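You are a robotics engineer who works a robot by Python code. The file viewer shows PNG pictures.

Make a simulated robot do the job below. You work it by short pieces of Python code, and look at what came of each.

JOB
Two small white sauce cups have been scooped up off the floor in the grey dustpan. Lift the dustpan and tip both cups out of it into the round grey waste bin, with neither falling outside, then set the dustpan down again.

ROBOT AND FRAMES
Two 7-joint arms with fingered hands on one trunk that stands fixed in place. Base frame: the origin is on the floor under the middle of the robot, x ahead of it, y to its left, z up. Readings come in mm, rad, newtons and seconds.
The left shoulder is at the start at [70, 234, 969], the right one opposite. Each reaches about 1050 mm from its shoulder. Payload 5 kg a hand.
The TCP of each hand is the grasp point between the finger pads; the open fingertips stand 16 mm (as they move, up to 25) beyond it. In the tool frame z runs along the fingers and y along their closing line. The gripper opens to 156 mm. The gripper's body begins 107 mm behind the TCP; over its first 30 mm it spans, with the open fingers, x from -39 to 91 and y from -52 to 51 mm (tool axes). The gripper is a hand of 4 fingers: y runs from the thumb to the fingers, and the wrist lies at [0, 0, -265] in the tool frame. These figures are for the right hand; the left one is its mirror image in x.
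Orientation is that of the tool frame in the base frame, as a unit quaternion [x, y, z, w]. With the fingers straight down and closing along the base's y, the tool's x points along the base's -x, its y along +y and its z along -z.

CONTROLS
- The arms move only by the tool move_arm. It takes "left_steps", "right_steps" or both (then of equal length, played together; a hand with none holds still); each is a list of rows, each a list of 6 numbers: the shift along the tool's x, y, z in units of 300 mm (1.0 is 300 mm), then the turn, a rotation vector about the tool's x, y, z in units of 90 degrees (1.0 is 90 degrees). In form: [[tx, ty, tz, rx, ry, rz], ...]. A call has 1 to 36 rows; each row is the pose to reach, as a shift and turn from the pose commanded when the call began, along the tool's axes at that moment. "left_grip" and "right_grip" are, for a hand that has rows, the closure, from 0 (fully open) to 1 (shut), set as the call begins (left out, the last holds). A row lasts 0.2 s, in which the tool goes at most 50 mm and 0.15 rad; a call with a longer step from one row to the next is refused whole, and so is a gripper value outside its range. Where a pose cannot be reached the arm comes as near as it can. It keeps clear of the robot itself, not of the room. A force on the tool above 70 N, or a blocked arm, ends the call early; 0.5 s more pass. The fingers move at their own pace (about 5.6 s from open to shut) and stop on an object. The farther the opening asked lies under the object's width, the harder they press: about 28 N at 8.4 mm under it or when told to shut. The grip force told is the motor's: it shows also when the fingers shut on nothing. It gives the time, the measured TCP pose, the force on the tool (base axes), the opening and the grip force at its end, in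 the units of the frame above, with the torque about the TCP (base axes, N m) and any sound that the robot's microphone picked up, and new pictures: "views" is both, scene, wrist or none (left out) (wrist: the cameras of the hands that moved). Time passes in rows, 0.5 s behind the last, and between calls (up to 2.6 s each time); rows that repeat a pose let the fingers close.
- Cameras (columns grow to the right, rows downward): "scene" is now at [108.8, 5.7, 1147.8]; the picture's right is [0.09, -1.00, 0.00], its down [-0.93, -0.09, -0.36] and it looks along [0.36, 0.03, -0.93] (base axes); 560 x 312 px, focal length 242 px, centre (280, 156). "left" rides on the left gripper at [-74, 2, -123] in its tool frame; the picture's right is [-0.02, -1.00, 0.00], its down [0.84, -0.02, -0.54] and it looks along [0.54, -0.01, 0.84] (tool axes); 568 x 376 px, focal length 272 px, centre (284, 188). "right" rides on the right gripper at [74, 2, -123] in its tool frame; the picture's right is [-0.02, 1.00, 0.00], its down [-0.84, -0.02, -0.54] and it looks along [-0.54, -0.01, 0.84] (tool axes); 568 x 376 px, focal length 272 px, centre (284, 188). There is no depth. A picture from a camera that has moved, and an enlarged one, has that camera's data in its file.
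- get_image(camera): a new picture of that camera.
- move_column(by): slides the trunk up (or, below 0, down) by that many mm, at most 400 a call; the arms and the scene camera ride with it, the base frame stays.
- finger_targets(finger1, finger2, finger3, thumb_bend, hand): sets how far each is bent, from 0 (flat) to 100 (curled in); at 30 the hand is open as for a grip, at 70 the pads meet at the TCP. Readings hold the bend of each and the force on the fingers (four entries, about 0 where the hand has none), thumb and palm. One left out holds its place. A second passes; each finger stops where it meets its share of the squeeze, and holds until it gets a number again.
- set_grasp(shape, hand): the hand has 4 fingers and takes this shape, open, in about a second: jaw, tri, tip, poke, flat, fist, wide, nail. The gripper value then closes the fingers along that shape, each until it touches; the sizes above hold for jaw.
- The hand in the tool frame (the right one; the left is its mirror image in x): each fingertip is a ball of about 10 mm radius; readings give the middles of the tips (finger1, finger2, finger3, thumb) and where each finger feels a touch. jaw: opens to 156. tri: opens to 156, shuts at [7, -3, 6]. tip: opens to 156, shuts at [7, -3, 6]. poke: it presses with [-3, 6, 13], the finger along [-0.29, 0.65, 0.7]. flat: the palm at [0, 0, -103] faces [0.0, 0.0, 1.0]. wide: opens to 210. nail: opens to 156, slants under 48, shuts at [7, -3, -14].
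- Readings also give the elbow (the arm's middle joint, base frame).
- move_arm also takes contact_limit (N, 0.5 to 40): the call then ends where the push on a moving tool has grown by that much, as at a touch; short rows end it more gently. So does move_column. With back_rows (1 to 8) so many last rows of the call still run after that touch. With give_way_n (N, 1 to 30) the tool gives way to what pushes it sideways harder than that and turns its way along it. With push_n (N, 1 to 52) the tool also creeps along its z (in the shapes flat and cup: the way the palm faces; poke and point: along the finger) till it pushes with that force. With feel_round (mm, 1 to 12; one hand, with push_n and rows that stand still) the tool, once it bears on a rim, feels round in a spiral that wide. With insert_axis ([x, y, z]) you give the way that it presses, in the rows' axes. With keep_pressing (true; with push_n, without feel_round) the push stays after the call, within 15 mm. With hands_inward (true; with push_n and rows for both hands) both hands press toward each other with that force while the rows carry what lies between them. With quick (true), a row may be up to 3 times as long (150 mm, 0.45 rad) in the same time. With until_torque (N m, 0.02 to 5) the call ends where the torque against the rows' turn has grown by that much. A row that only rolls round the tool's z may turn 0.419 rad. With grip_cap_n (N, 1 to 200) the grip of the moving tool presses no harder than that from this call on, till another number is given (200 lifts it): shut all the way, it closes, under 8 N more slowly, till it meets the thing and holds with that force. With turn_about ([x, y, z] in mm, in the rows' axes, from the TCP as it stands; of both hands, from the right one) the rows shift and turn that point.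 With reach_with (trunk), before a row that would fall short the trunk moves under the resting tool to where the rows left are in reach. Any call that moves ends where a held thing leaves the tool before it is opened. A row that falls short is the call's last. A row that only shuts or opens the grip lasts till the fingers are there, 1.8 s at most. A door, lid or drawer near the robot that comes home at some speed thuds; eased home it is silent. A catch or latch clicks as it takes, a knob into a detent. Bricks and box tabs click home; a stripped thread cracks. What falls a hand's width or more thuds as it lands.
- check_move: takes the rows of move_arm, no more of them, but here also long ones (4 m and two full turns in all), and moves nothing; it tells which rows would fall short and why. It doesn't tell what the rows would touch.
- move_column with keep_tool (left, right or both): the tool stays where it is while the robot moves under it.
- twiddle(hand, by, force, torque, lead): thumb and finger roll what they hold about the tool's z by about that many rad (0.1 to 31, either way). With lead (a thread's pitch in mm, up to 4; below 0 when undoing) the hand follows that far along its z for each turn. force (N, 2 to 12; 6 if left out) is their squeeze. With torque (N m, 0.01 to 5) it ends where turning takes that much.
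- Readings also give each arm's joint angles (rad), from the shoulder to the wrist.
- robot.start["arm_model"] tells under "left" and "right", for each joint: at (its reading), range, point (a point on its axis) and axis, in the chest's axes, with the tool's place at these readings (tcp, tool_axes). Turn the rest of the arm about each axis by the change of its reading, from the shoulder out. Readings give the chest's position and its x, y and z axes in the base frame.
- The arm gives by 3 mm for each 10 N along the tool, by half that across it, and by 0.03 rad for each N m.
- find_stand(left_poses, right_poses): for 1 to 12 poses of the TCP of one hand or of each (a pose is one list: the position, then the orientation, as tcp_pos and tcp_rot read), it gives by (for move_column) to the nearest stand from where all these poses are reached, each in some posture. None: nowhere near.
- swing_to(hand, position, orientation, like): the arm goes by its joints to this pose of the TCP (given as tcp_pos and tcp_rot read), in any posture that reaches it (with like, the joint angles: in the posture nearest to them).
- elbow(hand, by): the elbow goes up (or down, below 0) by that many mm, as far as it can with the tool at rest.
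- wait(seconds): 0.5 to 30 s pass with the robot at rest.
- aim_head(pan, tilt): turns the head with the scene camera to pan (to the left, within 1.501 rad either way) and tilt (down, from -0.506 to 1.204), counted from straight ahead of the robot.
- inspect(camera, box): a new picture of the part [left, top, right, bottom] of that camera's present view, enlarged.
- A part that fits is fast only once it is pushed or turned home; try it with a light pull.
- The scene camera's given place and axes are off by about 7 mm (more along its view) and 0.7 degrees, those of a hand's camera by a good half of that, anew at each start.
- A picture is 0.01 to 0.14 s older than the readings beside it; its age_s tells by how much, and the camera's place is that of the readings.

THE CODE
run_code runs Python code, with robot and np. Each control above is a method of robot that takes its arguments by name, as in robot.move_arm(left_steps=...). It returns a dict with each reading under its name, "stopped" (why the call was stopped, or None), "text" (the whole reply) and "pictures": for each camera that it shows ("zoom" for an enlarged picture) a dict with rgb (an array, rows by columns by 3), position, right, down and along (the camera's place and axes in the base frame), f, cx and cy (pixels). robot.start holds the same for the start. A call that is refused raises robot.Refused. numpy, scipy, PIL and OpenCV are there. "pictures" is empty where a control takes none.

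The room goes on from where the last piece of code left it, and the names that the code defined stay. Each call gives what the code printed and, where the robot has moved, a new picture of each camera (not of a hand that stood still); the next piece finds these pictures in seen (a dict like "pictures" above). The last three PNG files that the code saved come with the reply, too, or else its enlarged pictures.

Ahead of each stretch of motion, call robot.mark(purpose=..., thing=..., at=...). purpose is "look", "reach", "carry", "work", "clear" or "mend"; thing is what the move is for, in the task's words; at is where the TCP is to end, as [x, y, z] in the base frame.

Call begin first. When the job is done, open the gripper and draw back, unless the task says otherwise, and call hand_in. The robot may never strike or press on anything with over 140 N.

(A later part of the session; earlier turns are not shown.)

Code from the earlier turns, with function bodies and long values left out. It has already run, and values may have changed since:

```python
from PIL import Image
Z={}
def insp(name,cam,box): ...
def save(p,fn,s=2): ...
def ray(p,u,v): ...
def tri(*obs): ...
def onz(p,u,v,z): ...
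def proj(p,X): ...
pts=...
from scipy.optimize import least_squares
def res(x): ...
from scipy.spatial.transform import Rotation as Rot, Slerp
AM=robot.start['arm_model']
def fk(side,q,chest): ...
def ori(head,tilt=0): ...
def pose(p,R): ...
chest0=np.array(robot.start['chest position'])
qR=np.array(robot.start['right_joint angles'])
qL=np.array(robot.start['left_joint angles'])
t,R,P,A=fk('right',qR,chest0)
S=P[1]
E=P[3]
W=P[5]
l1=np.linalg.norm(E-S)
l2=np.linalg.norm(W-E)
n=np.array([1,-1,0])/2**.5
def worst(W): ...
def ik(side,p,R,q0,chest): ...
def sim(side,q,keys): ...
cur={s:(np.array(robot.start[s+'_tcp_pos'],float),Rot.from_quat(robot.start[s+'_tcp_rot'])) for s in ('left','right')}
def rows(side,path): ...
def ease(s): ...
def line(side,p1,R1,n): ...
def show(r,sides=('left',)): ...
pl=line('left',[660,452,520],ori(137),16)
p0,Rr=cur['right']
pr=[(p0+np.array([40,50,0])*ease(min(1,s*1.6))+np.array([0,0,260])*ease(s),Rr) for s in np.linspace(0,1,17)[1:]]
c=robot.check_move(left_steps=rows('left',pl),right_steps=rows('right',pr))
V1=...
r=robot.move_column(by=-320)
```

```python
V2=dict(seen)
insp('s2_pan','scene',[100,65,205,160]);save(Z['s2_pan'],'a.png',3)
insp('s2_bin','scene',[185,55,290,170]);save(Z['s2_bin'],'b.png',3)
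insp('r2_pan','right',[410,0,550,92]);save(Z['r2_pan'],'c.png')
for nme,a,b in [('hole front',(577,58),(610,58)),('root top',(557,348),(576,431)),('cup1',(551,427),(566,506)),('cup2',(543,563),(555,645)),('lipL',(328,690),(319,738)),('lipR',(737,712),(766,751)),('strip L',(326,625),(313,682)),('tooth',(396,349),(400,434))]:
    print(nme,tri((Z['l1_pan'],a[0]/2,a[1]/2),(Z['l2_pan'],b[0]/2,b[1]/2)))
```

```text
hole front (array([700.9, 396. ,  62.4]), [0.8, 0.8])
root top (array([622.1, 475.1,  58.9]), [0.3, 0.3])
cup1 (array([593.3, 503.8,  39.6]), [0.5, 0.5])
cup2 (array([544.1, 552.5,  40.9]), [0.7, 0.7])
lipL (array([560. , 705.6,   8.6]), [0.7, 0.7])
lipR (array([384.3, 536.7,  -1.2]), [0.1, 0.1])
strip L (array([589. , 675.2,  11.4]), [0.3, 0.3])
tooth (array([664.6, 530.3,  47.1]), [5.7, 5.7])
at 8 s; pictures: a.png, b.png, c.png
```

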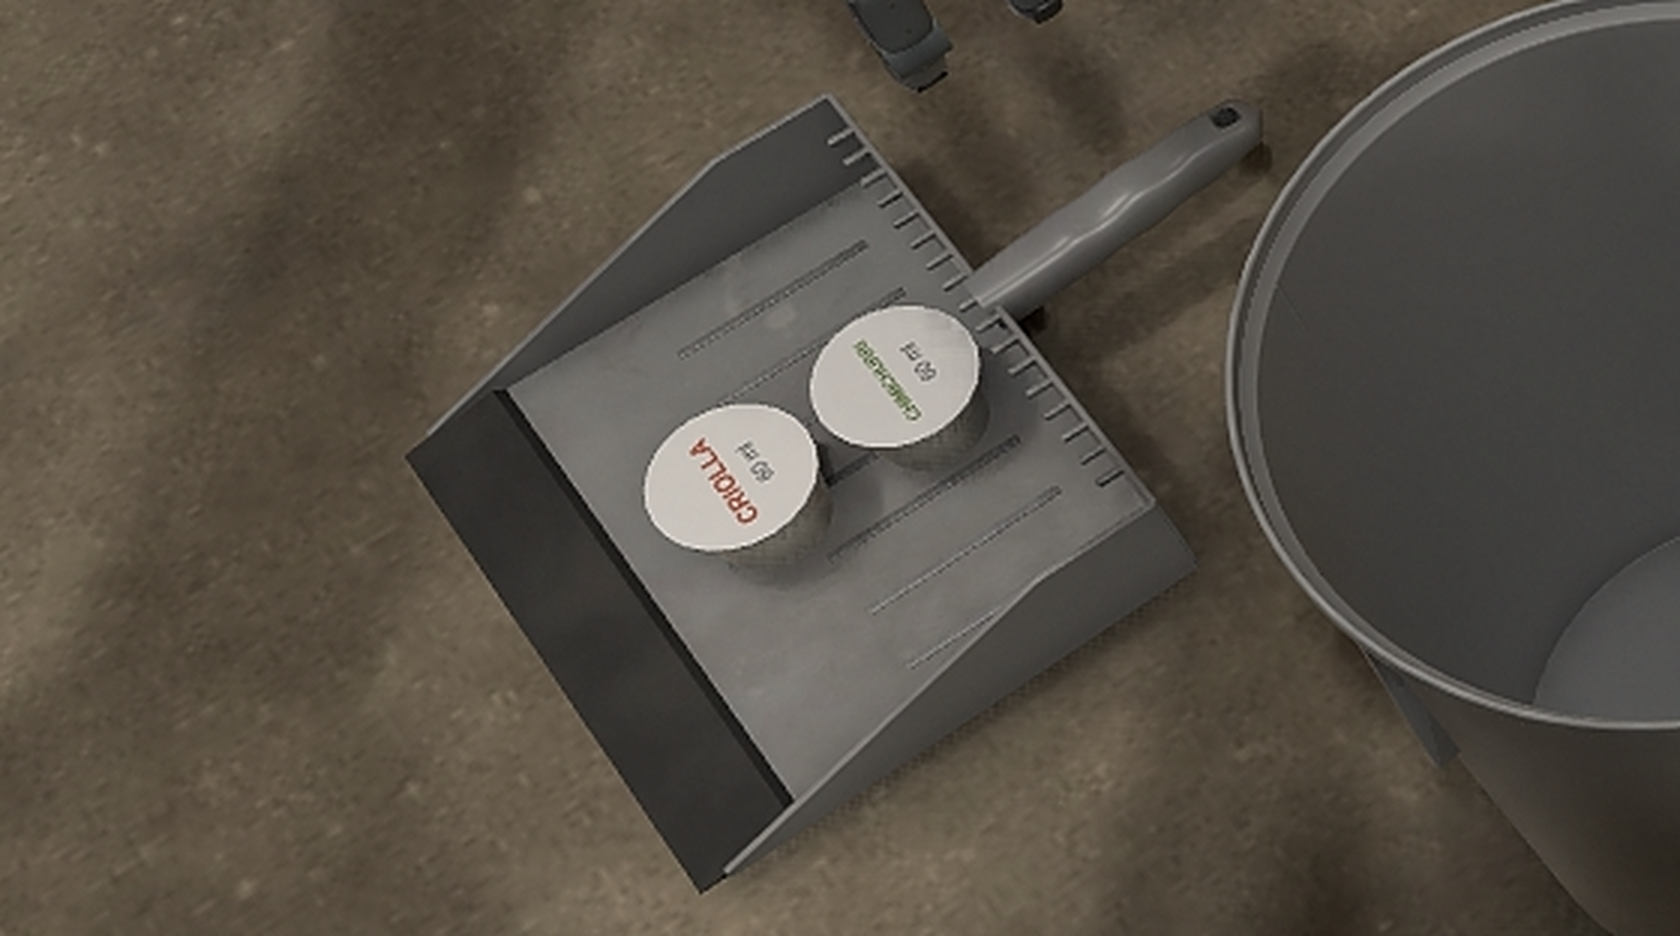

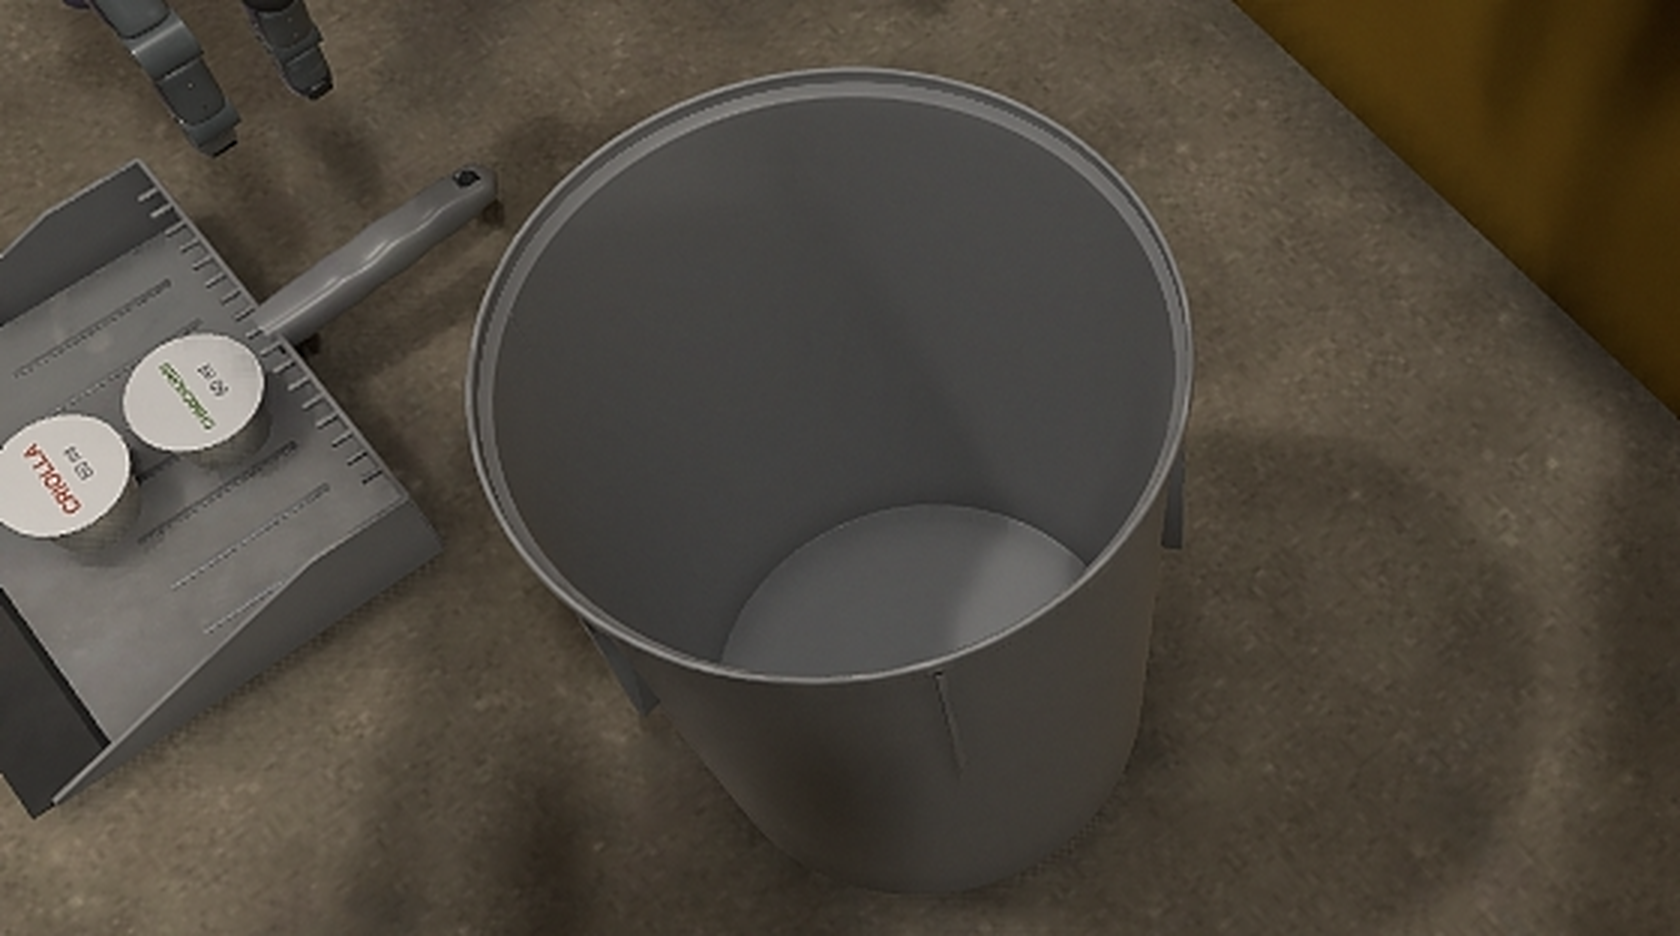

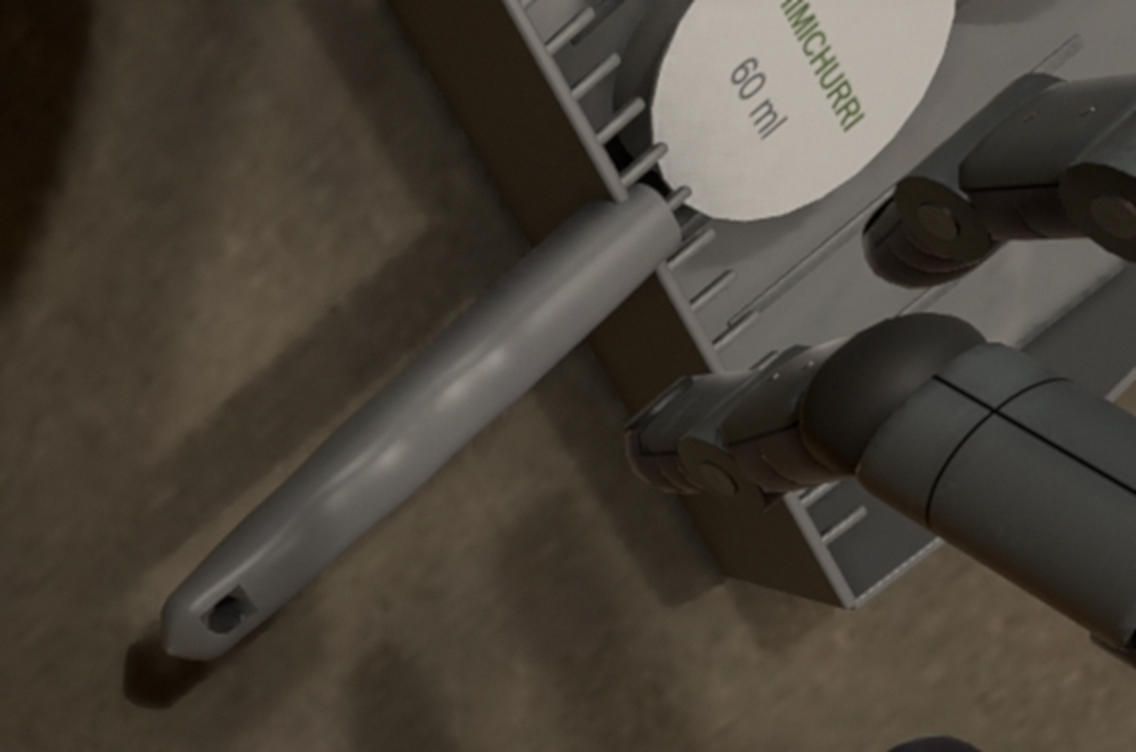

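```python
obs={
'hole':[('l1_pan',577/2,43/2),('l2_pan',612/2,34/2),('s_h',783/2,150/2),('s2_pan',1224/3,117/3),('r_pan',141,303),('r2_pan',229/2,611/2)],
'root':[('l1_pan',557/2,348/2),('l2_pan',576/2,431/2),('s_h',447/2,398/2),('s2_pan',975/3,290/3),('r2_pan',667/2,205/2)],
'bcF':[('l1_pan',295/2,318/2),('s_h',235/2,109/2),('s2_pan',828/3,96/3),('r_pan',373,299),('r2_pan',851/2,605/2)],
'bcN':[('l1_pan',817/2,351/2),('s2_pan',1153/3,500/3),('r_pan',203,5),('r_bin',1084/2,12/2)],
'lipF':[('l1_pan',328/2,690/2),('l2_pan',319/2,738/2),('s_pan',156,152),('s2_pan',405/3,457/3)],
'lipN':[('l1_pan',737/2,712/2),('s_pan',242,273),('s2_pan',702/3,893/3),('l_all',193/2,155/2)],
'ridgeF':[('l1_pan',326/2,625/2),('l2_pan',313/2,682/2),('s2_pan',494/3,391/3)],
'cup1':[('l1_pan',551/2,427/2),('l2_pan',566/2,508/2),('s_h',340/2,511/2),('s2_pan',895/3,376/3),('r_pan',354,100)],
'cup2':[('l1_pan',543/2,563/2),('l2_pan',555/2,647/2),('s_pan',247,162),('s2_pan',731/3,477/3)],
'tip':[('l1_pan',579/2,1/2),('s_h',832/2,130/2),('r_pan',118,317),('r2_pan',166/2,653/2)],
}
pts['s2_bin']=[(u/3,v/3) for u,v in [(850,67),(1000,93),(1130,191),(1193,350),(1150,510),(1030,630),(820,684),(640,648),(510,540),(466,400),(520,232),(660,112)]]
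pts['l1_bin']=[(u/2,v/2) for u,v in [(637,2),(590,135),(562,300),(572,450),(625,575),(750,672),(930,701),(1130,664)]]
names=list(obs)
def corr(k,x):
    p=dict(Z[k]);i='slr'.index(k[0]);e=x[6*i:6*i+6]
    M=np.stack([p['right'],p['down'],p['along']],1);M2=M@Rot.from_rotvec(e[3:]).as_matrix()
    p['position']=p['position']+M@e[:3];p['right'],p['down'],p['along']=M2.T;return p
def resb(x):
    r=[];C={k:corr(k,x) for k in Z}
    for i,(a,b) in enumerate([(5,.008),(2.5,.0045),(2.5,.0045)]):
        r+=list(x[6*i:6*i+3]/a)+list(x[6*i+3:6*i+6]/b)
    X=x[22:].reshape(-1,3)
    for j,nm in enumerate(names):
        for k,u,v in obs[nm]:
            o,d=ray(C[k],u,v);r+=list(np.cross(X[j]-o,d)/1.0)
        if nm.startswith('lip'): r.append((X[j][2]-1)/1)
    for k,l in pts.items():
        for u,v in l:
            o,d=ray(C[k],u,v);P=o+d*(x[20]-o[2])/d[2];r.append((np.hypot(*(P[:2]-x[18:20]))-x[21])/1.5)
    return np.array(r)
x0=np.r_[np.zeros(18),482,154,275,119,np.concatenate([tri(*[(Z[k],u,v) for k,u,v in obs[nm]])[0] for nm in names])]
s=least_squares(resb,x0,loss='soft_l1',x_scale='jac');XB=s.x
print(np.sqrt(np.mean(s.fun**2)));print(XB[:18].reshape(3,6).round(4));print('bin',XB[18:22].round(1))
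PT=dict(zip(names,XB[22:].reshape(-1,3)))
for k,v in PT.items():print(k,v.round(1))
d=PT['root']-PT['hole'];print(np.degrees(np.arctan2(d[1],d[0])))
d=PT['bcF']-PT['bcN'];print(np.degrees(np.arctan2(d[1],d[0]))+90)
c=corr('l2_pan',XB)
for a,b,v in [(548,614,380),(552,622,300),(560,633,200),(568,642,100)]:
    A_=onz(c,a/2,v/2,50);B_=onz(c,b/2,v/2,50);print((A_+B_)/2,np.linalg.norm(A_-B_))
```

```text
0.5376614595874711
[[ 2.2026e+00 -5.9133e+00  2.6894e+00 -9.7000e-03  6.2000e-03  9.0000e-04]
 [ 3.5622e+00  1.4690e+00  5.7909e+00 -5.3000e-03 -2.4000e-03 -2.2000e-03]
 [ 1.8998e+00 -2.6850e+00 -1.6093e+00  6.0000e-04  2.0000e-03  9.1000e-03]]
bin [478.9 151.4 270.5 119.4]
hole [698.  395.4  59.3]
root [614.6 477.7  51.4]
bcF [703.6 561.5  45.7]
bcN [533.2 389.3  48.8]
lipF [551.2 712.3   1. ]
lipN [381.  540.1   1.2]
ridgeF [580.8 681.6   4.9]
cup1 [585.4 507.7  33.7]
cup2 [535.6 557.   35. ]
tip [708.5 385.6  53.1]
135.406270145874
135.31632439272906
[627.4 465.   50. ] 22.67156809750927
[646.85 446.05  50.  ] 22.812715752404436
[668.05 424.55  50.  ] 22.248145990171803
[686.9  405.75  50.  ] 21.185136298829878
at 8 s; pictures: none, as the robot has not moved
```

```python
HD=135.35;h=np.array([np.cos(np.radians(HD)),np.sin(np.radians(HD)),0]);w=np.array([h[1],-h[0],0])
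B0=(PT['bcF']+PT['bcN'])/2;B0[2]=0
def onplane(k,u,v):
    o,d=ray(corr(k,XB),u,v);P=o+d*((B0-o)@w)/(d@w);return round(float(-(P-B0)@h),1),round(float(P[2]),1)
from scipy.ndimage import map_coordinates
ims=[]
for k in ('s2_pan','r2_pan','s_h'):
    c=corr(k,XB);aa,zz=np.meshgrid(np.arange(-10,140,1/7),np.arange(80,15,-1/7))
    P=B0-aa[...,None]*h+zz[...,None]*np.array([0,0,1]);uv=proj(c,P)
    im=np.stack([map_coordinates(np.asarray(c['rgb'])[...,i].astype(float),[uv[...,1]-.5,uv[...,0]-.5],order=1) for i in range(3)],-1)*1.6
    im[::70,::4]=[255,0,0];im[::4,::70]=[0,255,0];ims.append(im)
Image.fromarray(np.clip(np.vstack(ims),0,255).astype('uint8')).save('a.png')
print(B0,[(k,round((v-B0)@h,1),round((v-B0)@w,1)) for k,v in PT.items()])
```

```text
[618.44708339 475.39944699   0.        ] [('hole', np.float64(-112.8), np.float64(-1.0)), ('root', np.float64(4.3), np.float64(-1.1)), ('bcF', np.float64(-0.1), np.float64(121.2)), ('bcN', np.float64(0.1), np.float64(-121.2)), ('lipF', np.float64(214.3), np.float64(121.3)), ('lipN', np.float64(214.4), np.float64(-120.9)), ('ridgeF', np.float64(171.7), np.float64(120.2)), ('cup1', np.float64(46.3), np.float64(-0.2)), ('cup2', np.float64(116.3), np.float64(-0.1)), ('tip', np.float64(-127.2), np.float64(-0.6))]
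at 8 s; pictures: a.png
```

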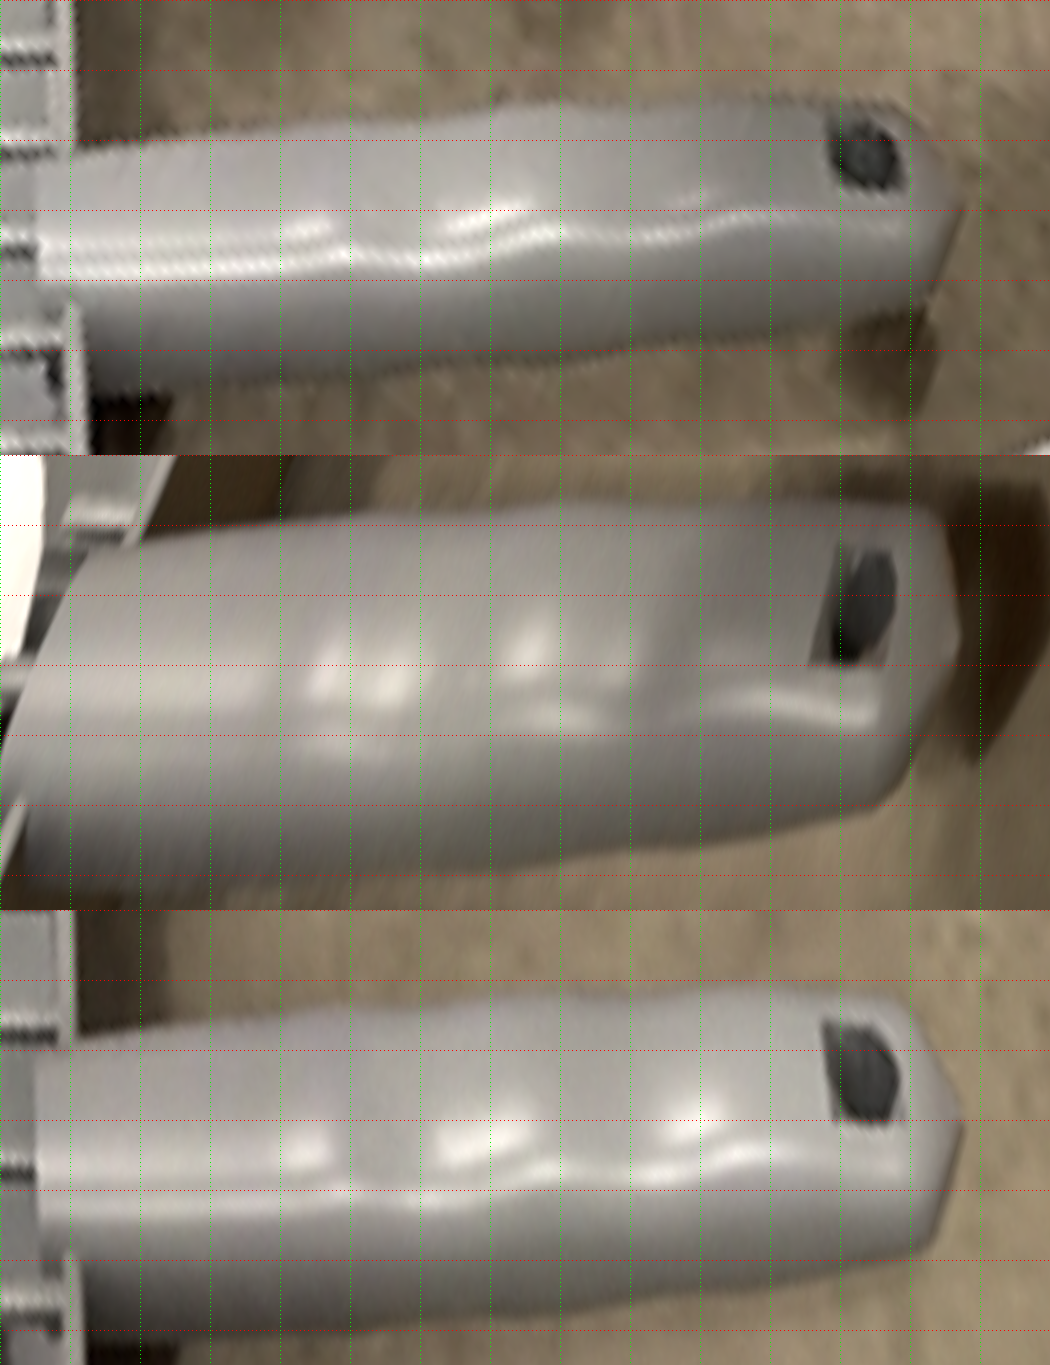

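```python
T0=8.5
G=B0-43*h+0.7*w+[0,0,48];RG=ori(HD,T0)
pl=line('left',G,RG,12)
c=robot.check_move(left_steps=rows('left',pl));print(c['text'],G)
if 'every row is in reach' in c['text']:
    robot.mark(purpose='reach',thing='grey dustpan',at=G.round(1).tolist())
    r=robot.move_arm(left_steps=rows('left',pl),left_grip=0.66,views='both');show(r);cur['left']=pl[-1]
    insp('l3','left',[150,0,430,250]);save(Z['l3'],'a.png')
    insp('s3','scene',[140,55,205,115]);save(Z['s3'],'b.png')
```

```text
every row is in reach
left fingertips at the last pose, as now bent (base frame): [[698.0, 465.0, 45.0], [667.0, 495.0, 39.0], [600.0, 427.0, 39.0], [631.0, 396.0, 44.0]] [649.52978561 445.67814786  48.        ]
stopped None
time: 10.8
left_tcp_pos: [648.3, 445.8, 48.2]
left_tcp_rot: [0.379, 0.922, -0.029, 0.067]
left_force: [0.3, -0.6, -0.5]
left_wrist_torque: [-0.02, 0.01, 0.02]
left_grip_width: 53.6
left_gripper_force: 0.1
left_shape: jaw
left_bend: [57.0, 57.0, 57.0, 56.0]
left_finger forces: [0.0, 0.1, 0.0, 0.0, 0.1, 0.1]
left_fingertips: [[-22.4, 36.1, 6.6], [22.1, 36.0, 6.5], [22.0, -36.3, 5.4], [-21.9, -35.6, 6.0]]
left_joint angles: [0.503, 0.81, -0.569, 0.984, -2.044, 1.197, -2.487]
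left_elbow: [218.8, 474.5, 440.2]
left joints allow a turn about the tool's z of: [0.524, -5.76]
trunk travel left (down, up): [-35.0, 905.0]
chest position: [-0.4, 0.9, 649.3]
chest axes: [[1.0, 0.0, -0.0002], [0.0, 1.0, -0.0002], [0.0002, 0.0002, 1.0]]
head pan, tilt: [0.093, 1.201]
at 11 s; pictures: scene, left, a.png, b.png
```

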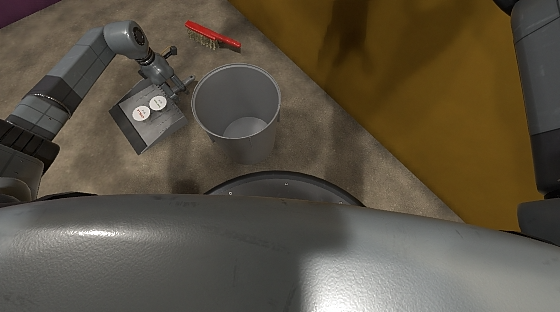

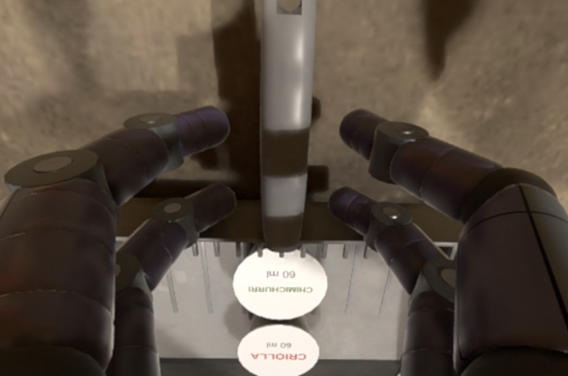

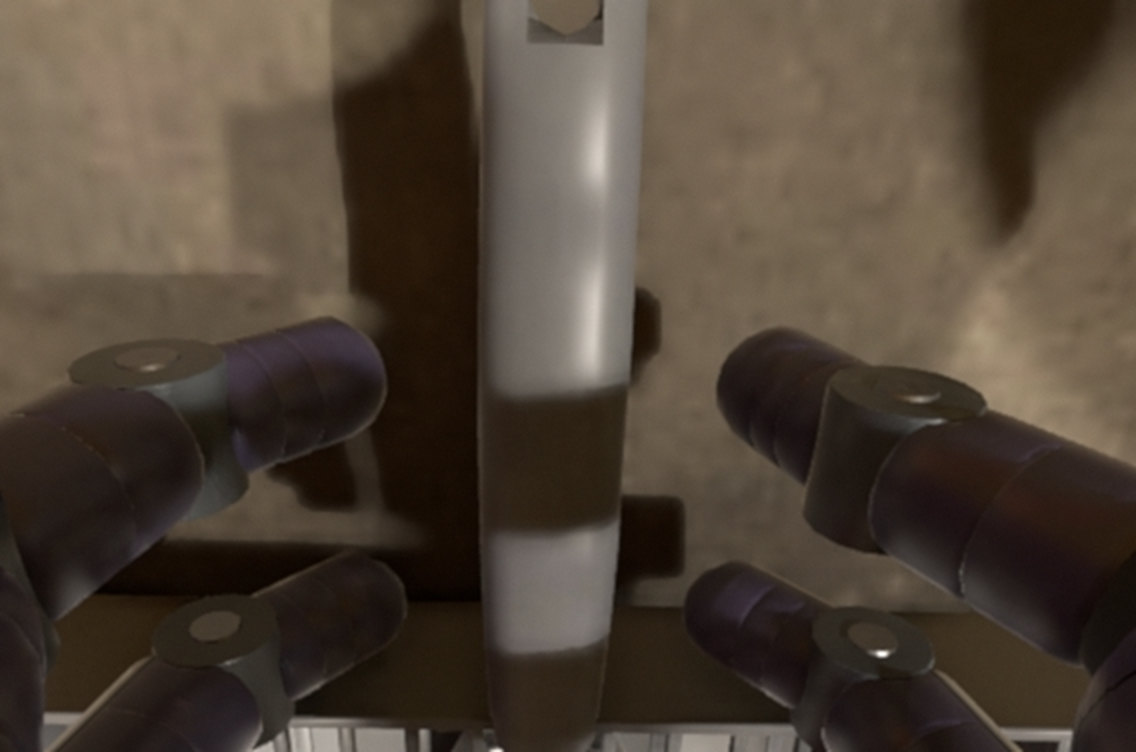

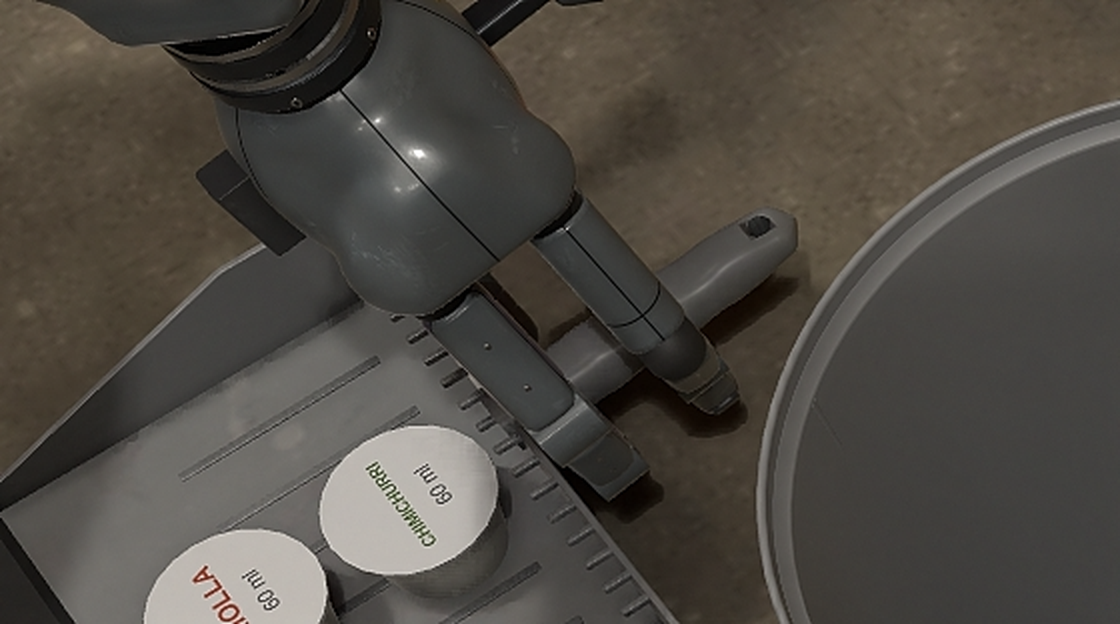

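```python
V3=dict(seen)
tp=np.array(r['left_tcp_pos']);tR=Rot.from_quat(r['left_tcp_rot'])
for f in (lambda k:Z[k],lambda k:corr(k,XB)):
    X,e=tri((f('l2_pan'),610/2,58/2),(f('l3'),565/2,43/2),(corr('s3',XB),745/2,229/2));print(X,e,tR.inv().apply(X-tp))
p=Z['l3']
for a,b,v in [(479,630,380),(482,614,600)]:
    dep=22.7*p['f']/((b-a)/2);u=(a+b)/4
    X=p['position']+dep*(p['along']+p['right']*(u-p['cx'])/p['f']+p['down']*(v/2-p['cy'])/p['f']);print(X,tR.inv().apply(X-tp))
for a,b,v in [(386,717,380),(407,685,605)]:
    dep=52.5*p['f']/((b-a)/2);u=(a+b)/4
    X=p['position']+dep*(p['along']+p['right']*(u-p['cx'])/p['f']+p['down']*(v/2-p['cy'])/p['f']);print('tips',X,tR.inv().apply(X-tp))
```

```text
[699.5 398.1  57.8] [1.8, 1.3, 2.9] [-70.59793004   2.08622118   0.68553243]
[694.7 398.7  61.4] [0.1, 0.4, 0.3] [-67.32833828  -0.87346272  -3.42664958]
[670.19130723 427.89305835  57.25978726] [-29.17628907   2.64695129  -4.86882341]
[643.18972353 454.82920739  55.28925497] [ 8.84334328  2.80383032 -8.47542701]
tips [669.41090506 429.15798663  50.4576003 ] [-26.75650486   3.01537453   1.64943765]
tips [638.20449173 459.97787842  43.37123273] [17.6679832   2.98865794  2.27130145]
at 11 s; pictures: none, as the robot has not moved
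```

```python
robot.mark(purpose='reach',thing='grey dustpan',at=G.round(1).tolist())
r=robot.move_arm(left_steps=[[0]*6],left_grip=1.0,views='both');show(r)
```

```text
stopped None
time: 13.7
left_tcp_pos: [648.2, 445.6, 48.2]
left_tcp_rot: [0.38, 0.922, -0.03, 0.067]
left_force: [0.4, -0.3, 0.0]
left_mean force: [0.05, -0.11, 0.11]
left_wrist_torque: [-0.06, -0.1, -0.05]
left_grip_width: 19.1
left_gripper_force: 28.2
left_shape: jaw
left_bend: [66.0, 66.0, 67.0, 65.0]
left_finger forces: [24.3, 24.3, 23.1, 0.0, 25.8, 0.0]
left_fingertips: [[-21.8, 17.2, 5.3], [21.8, 17.0, 5.1], [22.2, -17.1, 5.4], [-21.9, -16.4, 4.1]]
left_touch: [[-22.8, 10.8, 4.6], [21.5, 10.5, 4.7], [21.6, -11.1, 5.4], [-21.6, -10.9, 4.8]]
left_joint angles: [0.501, 0.812, -0.569, 0.986, -2.042, 1.196, -2.489]
left_elbow: [218.8, 474.5, 440.2]
left joints allow a turn about the tool's z of: [0.524, -5.76]
trunk travel left (down, up): [-35.0, 905.0]
chest position: [-0.3, 1.0, 649.3]
chest axes: [[1.0, 0.0, -0.0004], [0.0, 1.0, -0.0004], [0.0004, 0.0004, 1.0]]
head pan, tilt: [0.093, 1.201]
at 14 s; pictures: scene, left
```

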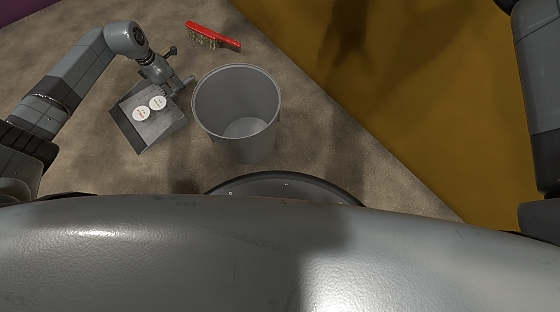

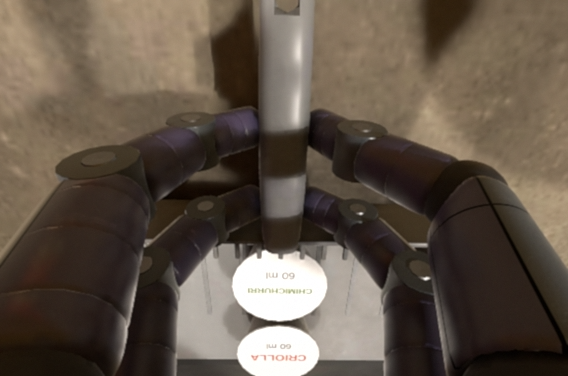

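```python
V4=dict(seen);insp('l4','left',[150,190,430,376])
robot.mark(purpose='carry',thing='grey dustpan',at=(G+[0,0,35]).round(1).tolist())
pl=line('left',G+[0,0,35],ori(HD,T0-4),6)
r=robot.move_arm(left_steps=rows('left',pl),views='both');show(r);cur['left']=pl[-1]
```

```text
stopped None
time: 15.5
left_tcp_pos: [649.5, 446.3, 84.6]
left_tcp_rot: [0.381, 0.924, -0.015, 0.037]
left_force: [0.4, 0.1, -3.6]
left_wrist_torque: [-0.34, -0.34, -0.01]
left_grip_width: 19.5
left_gripper_force: 28.6
left_shape: jaw
left_bend: [67.0, 66.0, 67.0, 65.0]
left_finger forces: [26.9, 23.4, 22.6, 0.0, 27.6, 0.1]
left_fingertips: [[-21.8, 17.2, 5.3], [21.8, 17.0, 5.1], [22.2, -17.1, 5.4], [-21.9, -16.4, 4.1]]
left_touch: [[-22.0, 11.4, 4.2], [22.8, 10.6, 4.9], [22.0, -10.9, 4.0], [-22.2, -11.4, 5.3]]
left_joint angles: [0.553, 0.846, -0.602, 1.058, -2.079, 1.302, -2.407]
left_elbow: [221.5, 482.2, 452.4]
left joints allow a turn about the tool's z of: [0.524, -5.585]
trunk travel left (down, up): [-35.0, 905.0]
chest position: [-0.2, 1.1, 649.3]
chest axes: [[1.0, 0.0, -0.0005], [0.0, 1.0, -0.0006], [0.0005, 0.0006, 1.0]]
head pan, tilt: [0.093, 1.201]
at 15 s; pictures: scene, left, 031_zoom.png
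```

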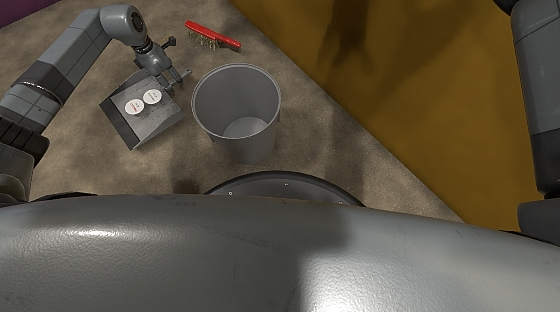

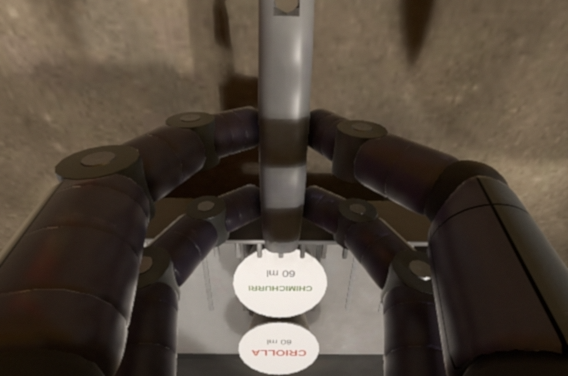

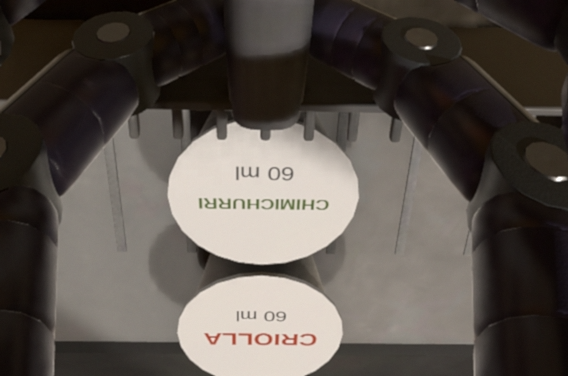

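```python
BIN=np.array([XB[18],XB[19],0]);RIM=XB[20]
LIP=RG.inv().apply(B0+214.3*h+[0,0,-5]-G)   # incl. droop
def hv(hd): return np.array([np.cos(np.radians(hd)),np.sin(np.radians(hd)),0])
def pourpose(hd,th,d,zl):
    R=ori(hd,T0+th);return BIN-d*hv(hd)+[0,0,zl]-R.apply(LIP),R
q=np.array(r['left_joint angles'])
for col in (-30,0,60):
  for hd in (200,215,230,245):
    print('col',col,'hd',hd)
    ks=[(cur['left'][0].round(),cur['left'][1],-320),((cur['left'][0]+[0,0,320+col]).round(),cur['left'][1],col)]
    for th,d,zl in [(-4,30,335),(35,42,300),(55,42,295),(72,35,295)]:
        p,R=pourpose(hd,th,d,zl);ks.append((p.round(),R,col))
    sim('left',q,ks[1:])
```

```text
col -30 hd 200
[752. 251. 370.] -30 [ 0.81  0.38 -0.64  0.78 -2.48  1.34 -1.08] 0.0 [329. 344. 728.]
[688. 228. 491.] -30 [ 0.64  0.85 -0.95  1.82 -2.86  1.27 -0.32] 0.0 [234. 480. 749.]
[616. 202. 536.] -30 [ 1.72  0.62 -2.33  2.07 -2.86  1.49  0.68] 0.0 [369. 418. 961.]
[539. 174. 556.] -30 [ 1.68  0.23 -2.51  2.11 -2.86  1.95  1.04] 0.0 [417. 294. 952.]
col -30 hd 215
[716. 319. 370.] -30 [ 0.69  0.52 -0.58  0.95 -2.45  1.38 -0.85] 0.0 [290. 393. 715.]
[661. 280. 491.] -30 [ 0.69  0.9  -1.02  1.84 -2.86  1.43 -0.08] 0.0 [235. 491. 766.]
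[598. 236. 536.] -30 [ 1.48  0.73 -2.06  2.03 -2.86  1.71  0.6 ] 0.0 [348. 446. 900.]
[531. 189. 556.] -30 [ 1.66  0.15 -2.45  1.97 -2.56  2.01  1.13] 0.0 [421. 264. 947.]
col -30 hd 230
[665. 374. 370.] -30 [ 0.53  0.66 -0.5   1.14 -2.41  1.41 -0.6 ] 0.0 [240. 437. 708.]
[621. 322. 491.] -30 [ 0.66  0.93 -1.    1.87 -2.86  1.6   0.11] 0.0 [227. 497. 767.]
[572. 264. 536.] -30 [ 1.28  0.76 -1.83  1.97 -2.86  1.92  0.6 ] 0.0 [332. 452. 852.]
[520. 201. 556.] -30 [ 1.67  0.05 -2.46  1.81 -2.25  2.01  1.22] 0.0 [422. 231. 951.]
col -30 hd 245
[601. 415. 370.] -30 [ 0.34  0.81 -0.41  1.33 -2.35  1.42 -0.33] 0.0 [182. 478. 712.]
[572. 353. 491.] -30 [ 0.58  0.93 -0.91  1.89 -2.86  1.78  0.27] 0.0 [212. 500. 758.]
[540. 284. 536.] -30 [ 1.42  0.65 -1.99  1.86 -2.55  2.01  0.86] 0.0 [363. 421. 883.]
[505. 210. 556.] -30 [ 1.67 -0.   -2.47  1.65 -1.99  2.01  1.28] 0.0 [421. 212. 950.]
col 0 hd 200
[752. 251. 370.] 0 [ 0.82  0.34 -0.65  0.67 -2.49  1.27 -1.11] 0.0 [334. 330. 757.]
[688. 228. 491.] 0 [ 0.72  0.86 -1.1   1.77 -2.86  1.21 -0.24] 0.0 [247. 480. 790.]
[616. 202. 536.] 0 [ 1.69  0.54 -2.39  2.   -2.86  1.47  0.77] 0.0 [384. 393. 984.]
[539. 174. 556.] 0 [ 1.62  0.18 -2.54  2.03 -2.86  1.94  1.08] 0.0 [419. 278. 960.]
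col 0 hd 215
[716. 319. 370.] 0 [ 0.69  0.49 -0.59  0.87 -2.46  1.32 -0.88] 0.0 [294. 382. 741.]
[661. 280. 491.] 0 [ 0.75  0.89 -1.14  1.79 -2.86  1.38 -0.01] 0.0 [245. 489. 802.]
[598. 236. 536.] 0 [ 1.47  0.67 -2.12  1.96 -2.86  1.68  0.67] 0.0 [359. 430. 923.]
[531. 189. 556.] 0 [ 1.58  0.15 -2.46  1.9  -2.62  2.01  1.12] 0.0 [420. 264. 948.]
col 0 hd 230
[665. 374. 370.] 0 [ 0.53  0.63 -0.51  1.06 -2.43  1.36 -0.63] 0.0 [243. 427. 732.]
[621. 322. 491.] 0 [ 0.71  0.92 -1.1   1.81 -2.86  1.55  0.16] 0.0 [234. 494. 799.]
[572. 264. 536.] 0 [ 1.27  0.72 -1.88  1.91 -2.86  1.88  0.65] 0.0 [339. 440. 875.]
[520. 201. 556.] 0 [ 1.59  0.05 -2.46  1.74 -2.3   2.01  1.22] 0.0 [422. 230. 952.]
col 0 hd 245
[601. 415. 370.] 0 [ 0.34  0.77 -0.43  1.26 -2.37  1.37 -0.35] 0.0 [185. 468. 734.]
[572. 353. 491.] 0 [ 0.61  0.92 -1.    1.84 -2.86  1.73  0.32] 0.0 [218. 496. 788.]
[540. 284. 536.] 0 [ 1.3   0.65 -1.91  1.81 -2.65  2.01  0.83] 0.0 [354. 421. 880.]
[505. 210. 556.] 0 [ 1.59 -0.01 -2.47  1.58 -2.03  2.01  1.28] 0.0 [421. 211. 951.]
col 60 hd 200
[752. 251. 370.] 60 [ 0.9   0.2  -0.63  0.3  -2.5   1.07 -1.23] 0.0 [358. 284. 834.]
[688. 228. 491.] 60 [ 0.89  0.82 -1.41  1.64 -2.86  1.1  -0.05] 0.0 [278. 468. 869.]
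[616. 202. 536.] 60 [ 1.61  0.39 -2.48  1.86 -2.86  1.44  0.91] 0.0 [ 403.  347. 1017.]
[539. 174. 556.] 60 [ 1.49  0.11 -2.57  1.87 -2.86  1.91  1.12] 7.7 [417. 256. 973.]
col 60 hd 215
[716. 319. 370.] 60 [ 0.72  0.4  -0.6   0.63 -2.48  1.17 -0.95] 0.0 [309. 352. 800.]
[661. 280. 491.] 60 [ 0.87  0.85 -1.38  1.66 -2.86  1.28  0.13] 0.0 [269. 475. 869.]
[598. 236. 536.] 60 [ 1.42  0.55 -2.22  1.82 -2.86  1.63  0.78] 0.0 [375. 395. 963.]
[531. 189. 556.] 60 [ 1.4   0.18 -2.42  1.76 -2.78  2.01  1.07] 0.0 [409. 275. 944.]
col 60 hd 230
[665. 374. 370.] 60 [ 0.55  0.55 -0.53  0.88 -2.46  1.23 -0.68] 0.0 [255. 403. 783.]
[621. 322. 491.] 60 [ 0.79  0.87 -1.3   1.68 -2.86  1.45  0.28] 0.0 [253. 481. 859.]
[572. 264. 536.] 60 [ 1.23  0.62 -1.97  1.77 -2.86  1.81  0.75] 0.0 [350. 414. 916.]
[520. 201. 556.] 60 [ 1.42  0.06 -2.45  1.59 -2.43  2.01  1.19] 0.0 [413. 233. 952.]
col 60 hd 245
[601. 415. 370.] 60 [ 0.36  0.69 -0.45  1.1  -2.42  1.26 -0.4 ] 0.0 [194. 446. 778.]
[572. 353. 491.] 60 [ 0.67  0.88 -1.17  1.71 -2.86  1.63  0.42] 0.0 [233. 485. 844.]
[540. 284. 536.] 60 [ 1.05  0.64 -1.74  1.71 -2.86  1.99  0.76] 0.0 [328. 418. 876.]
[505. 210. 556.] 60 [ 1.42 -0.   -2.46  1.43 -2.15  2.01  1.25] 0.0 [413. 211. 951.]
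at 15 s; pictures: none, as the robot has not moved
```

```python
prof=[(-4,30,335),(10,36,320),(22,40,308),(35,42,300),(45,42,296),(55,42,295),(62,40,295),(70,36,295),(78,33,295)]
for col in (-100,-30,60,160):
  for hd in (170,185,200,215,230,250,270):
    path=[]
    for th,d,zl in prof:
        p,R=pourpose(hd,th,d,zl);path.append((p-[0,0,320+col],R))
    c=robot.check_move(left_steps=rows('left',path));print(col,hd,c['text'].split('left fingertips')[0][:330].replace('\n',' | '))
```

```text
-100 170 left hand would fall short: row 3, 4, 5, 6, 7, 8, 9 (row 3: the arm would meet the other arm; short by 31.0 mm and 0.157 rad; another posture of the arm reaches the last pose; with reach_with the robot looks for a place from which the rows are in reach) | 
-100 185 left hand would fall short: row 3, 7, 8, 9 (row 3: the arm would meet the other arm; short by 16.0 mm and 0.087 rad; another posture of the arm reaches the last pose; with reach_with the robot looks for a place from which the rows are in reach) | 
-100 200 every row is in reach | 
-100 215 every row is in reach | 
-100 230 every row is in reach | 
-100 250 every row is in reach | 
-100 270 left hand would fall short: row 9 (row 9: joint 3, 6 at its end (1 is at the shoulder); short by 20.0 mm and 0.087 rad; another posture of the arm reaches the last pose; with reach_with the robot looks for a place from which the rows are in reach) | 
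-30 170 left hand would fall short: row 5, 6, 7, 8, 9 (row 5: joint 5 at its end (1 is at the shoulder); short by 9.0 mm and 0.035 rad; no clear posture reaches the last pose from here; it does with the tool turned by [-0.017, 0.0, -0.262] rad about the base axes; with reach_with the robot looks for a place from which the rows are in re
-30 185 left hand would fall short: row 6, 7, 8, 9 (row 6: joint 3, 5 at its end (1 is at the shoulder); short by 10.0 mm and 0.052 rad; no clear posture reaches the last pose from here; it does with the tool turned by [-0.035, 0.192, -0.192] rad about the base axes; with reach_with the robot looks for a place from which the rows are in
-30 200 left hand would fall short: row 9 (row 9: the arm would meet the robot's body; short by 33.0 mm and 0.122 rad; no clear posture reaches the last pose from here; it does with the tool turned by [-0.07, 0.175, -0.192] rad about the base axes; with reach_with the robot looks for a place from which the rows are in reach) | 
-30 215 left hand would fall short: row 9 (row 9: the arm would meet the robot's body; short by 30.0 mm and 0.105 rad; no clear posture reaches the last pose from here; it does with the tool turned by [-0.122, 0.14, -0.192] rad about the base axes; with reach_with the robot looks for a place from which the rows are in reach) | 
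-30 230 left hand would fall short: row 9 (row 9: the arm would meet the robot's body; short by 15.0 mm and 0.052 rad; no clear posture reaches the last pose from here; it does with the tool turned by [-0.157, 0.105, -0.192] rad about the base axes; with reach_with the robot looks for a place from which the rows are in reach) | 
-30 250 every row is in reach | 
-30 270 left hand would fall short: row 9 (row 9: joint 3, 6 at its end (1 is at the shoulder); short by 21.0 mm and 0.087 rad; no clear posture reaches the last pose from here; it does with the tool turned by [-0.192, -0.017, -0.192] rad about the base axes; with reach_with the robot looks for a place from which the rows are in reach) | 
60 170 left hand would fall short: row 1, 5, 6, 7, 8, 9 (row 1: joint 5 at its end (1 is at the shoulder); short by 24.0 mm and 0.035 rad; no clear posture reaches the last pose from here; it does with the tool turned by [-0.017, 0.0, -0.262] rad about the base axes; with reach_with the robot looks for a place from which the rows are i
60 185 left hand would fall short: row 1, 6, 7, 8, 9 (row 1: joint 5 at its end (1 is at the shoulder); short by 10.0 mm and 0.035 rad; no clear posture reaches the last pose from here; it does with the tool turned by [-0.035, 0.0, -0.524] rad about the base axes; with reach_with the robot looks for a place from which the rows are in r
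60 200 left hand would fall short: row 8, 9 (row 8: the arm would meet the robot's body; short by 27.0 mm and 0.105 rad; no clear posture reaches the last pose from here; it does with the tool turned by [-0.175, 0.489, 0.0] rad about the base axes; with reach_with the robot looks for a place from which the rows are in reach) | 
60 215 left hand would fall short: row 8, 9 (row 8: the arm would meet the robot's body; short by 25.0 mm and 0.087 rad; no clear posture reaches the last pose from here; it does with the tool turned by [-0.297, 0.436, 0.0] rad about the base axes; with reach_with the robot looks for a place from which the rows are in reach) | 
60 230 left hand would fall short: row 9 (row 9: the arm would meet the robot's body; short by 37.0 mm and 0.14 rad; no clear posture reaches the last pose from here; it does with the tool turned by [-0.14, 0.122, 0.192] rad about the base axes; with reach_with the robot looks for a place from which the rows are in reach) | 
60 250 left hand would fall short: row 9 (row 9: joint 3, 6 at its end (1 is at the shoulder); short by 8.0 mm and 0.035 rad; no clear posture reaches the last pose from here; it does with the tool turned by [-0.175, 0.052, -0.192] rad about the base axes; with reach_with the robot looks for a place from which the rows are in reach) | 
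60 270 left hand would fall short: row 9 (row 9: joint 3, 6 at its end (1 is at the shoulder); short by 21.0 mm and 0.087 rad; no clear posture reaches the last pose from here; it does with the tool turned by [-0.192, -0.017, -0.192] rad about the base axes; with reach_with the robot looks for a place from which the rows are in reach) | 
160 170 left hand would fall short: row 1, 2, 4, 5, 6, 7, 8, 9 (row 1: joint 5 at its end (1 is at the shoulder); short by 114.0 mm and 0.175 rad; no clear posture reaches the last pose from here; it does with the tool turned by [-0.017, 0.0, -0.262] rad about the base axes; with reach_with the robot looks for a place from which the row
160 185 left hand would fall short: row 1, 2, 5, 6, 7, 8, 9 (row 1: joint 5 at its end (1 is at the shoulder); short by 99.0 mm and 0.244 rad; no clear posture reaches the last pose from here; it does with the tool turned by [-0.035, 0.0, -0.524] rad about the base axes; with reach_with the robot looks for a place from which the rows ar
160 200 left hand would fall short: row 1, 2, 7, 8, 9 (row 1: joint 5 at its end (1 is at the shoulder); short by 71.0 mm and 0.279 rad; no clear posture reaches the last pose from here; with reach_with the robot looks for a place from which the rows are in reach) | 
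160 215 left hand would fall short: row 1, 8, 9 (row 1: joint 5 at its end (1 is at the shoulder); short by 37.0 mm and 0.209 rad; no clear posture reaches the last pose from here; it does with the tool turned by [-0.192, 0.314, 0.367] rad about the base axes; with reach_with the robot looks for a place from which the rows are in reach)
160 230 left hand would fall short: row 9 (row 9: the arm would meet the robot's body; short by 38.0 mm and 0.14 rad; no clear posture reaches the last pose from here; it does with the tool turned by [-0.401, 0.332, 0.0] rad about the base axes; with reach_with the robot looks for a place from which the rows are in reach) | 
160 250 every row is in reach | 
160 270 left hand would fall short: row 9 (row 9: joint 3, 6 at its end (1 is at the shoulder); short by 6.0 mm and 0.017 rad; no clear posture reaches the last pose from here; it does with the tool turned by [-0.192, -0.017, -0.192] rad about the base axes; with reach_with the robot looks for a place from which the rows are in reach) |
at 15 s; pictures: scene
```

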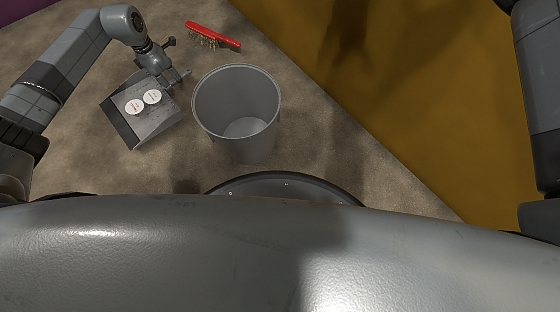

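```python
PH=230;UP=230
pe,Re=pourpose(PH,-4,32,330)
path=[]
for th,d,zl in prof:
    p,R=pourpose(PH,th,d,zl);path.append((p-[0,0,UP],R))
c=robot.check_move(left_steps=rows('left',path));print(c['text'])
assert 'every row is in reach' in c['text']
robot.mark(purpose='carry',thing='grey dustpan',at=pe.round(1).tolist())
r=robot.move_column(by=UP);print(r['stopped'],r['left_tcp_pos'],r['left_force'],r['left_wrist_torque'],r['left_grip_width'])
assert r['stopped'] is None
for s_ in cur: cur[s_]=(cur[s_][0]+[0,0,UP],cur[s_][1])
assert np.hypot(*r['left_wrist_torque'][:2])>0.38
p0=cur['left'][0];pl=[]
for s_ in np.linspace(0,1,23)[1:]:
    p=p0+(pe-p0)*ease(s_);p[2]=p0[2]+(pe[2]-p0[2])*ease(min(1,s_/0.35))
    pl.append((p,ori(HD+(PH-HD)*ease(s_),T0-4)))
c=robot.check_move(left_steps=rows('left',pl));print(c['text'])
assert 'every row is in reach' in c['text']
r=robot.move_arm(left_steps=rows('left',pl),views='both');show(r);cur['left']=pl[-1]
insp('s5','scene',[150,50,310,190]);save(Z['s5'],'a.png',3)
```

```text
every row is in reach
left fingertips at the last pose, as now bent (base frame): [[491.0, 195.0, 349.0], [489.0, 193.0, 306.0], [515.0, 171.0, 305.0], [517.0, 173.0, 349.0]]
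None [649.2, 446.5, 312.8] [0.4, 0.9, -3.1] [-0.34, -0.36, -0.01] 19.9
every row is in reach
left fingertips at the last pose, as now bent (base frame): [[666.0, 405.0, 362.0], [638.0, 371.0, 359.0], [664.0, 349.0, 359.0], [692.0, 383.0, 362.0]]
stopped None
time: 23.9
left_tcp_pos: [666.0, 377.0, 365.9]
left_tcp_rot: [-0.421, 0.906, 0.018, 0.035]
left_force: [0.7, 0.5, -3.3]
left_wrist_torque: [0.34, -0.3, -0.03]
left_grip_width: 19.9
left_gripper_force: 28.2
left_shape: jaw
left_bend: [67.0, 66.0, 67.0, 65.0]
left_finger forces: [26.7, 23.6, 23.2, 0.0, 27.0, 0.0]
left_fingertips: [[-21.8, 17.2, 5.3], [21.8, 17.0, 5.1], [22.2, -17.1, 5.4], [-21.9, -16.4, 4.1]]
left_touch: [[-22.2, 10.8, 5.0], [22.2, 10.8, 4.8], [21.5, -10.6, 4.8], [-22.2, -10.4, 5.5]]
left_joint angles: [0.553, 0.719, -0.482, 1.243, -2.375, 1.52, -0.581]
left_elbow: [237.5, 453.1, 661.3]
left joints allow a turn about the tool's z of: [2.443, -3.84]
trunk travel left (down, up): [-265.0, 675.0]
chest position: [-0.3, -0.6, 879.3]
chest axes: [[1.0, 0.0, -0.0005], [0.0, 1.0, -0.0004], [0.0005, 0.0004, 1.0]]
head pan, tilt: [0.093, 1.201]
at 24 s; pictures: scene, right, left, a.png
```

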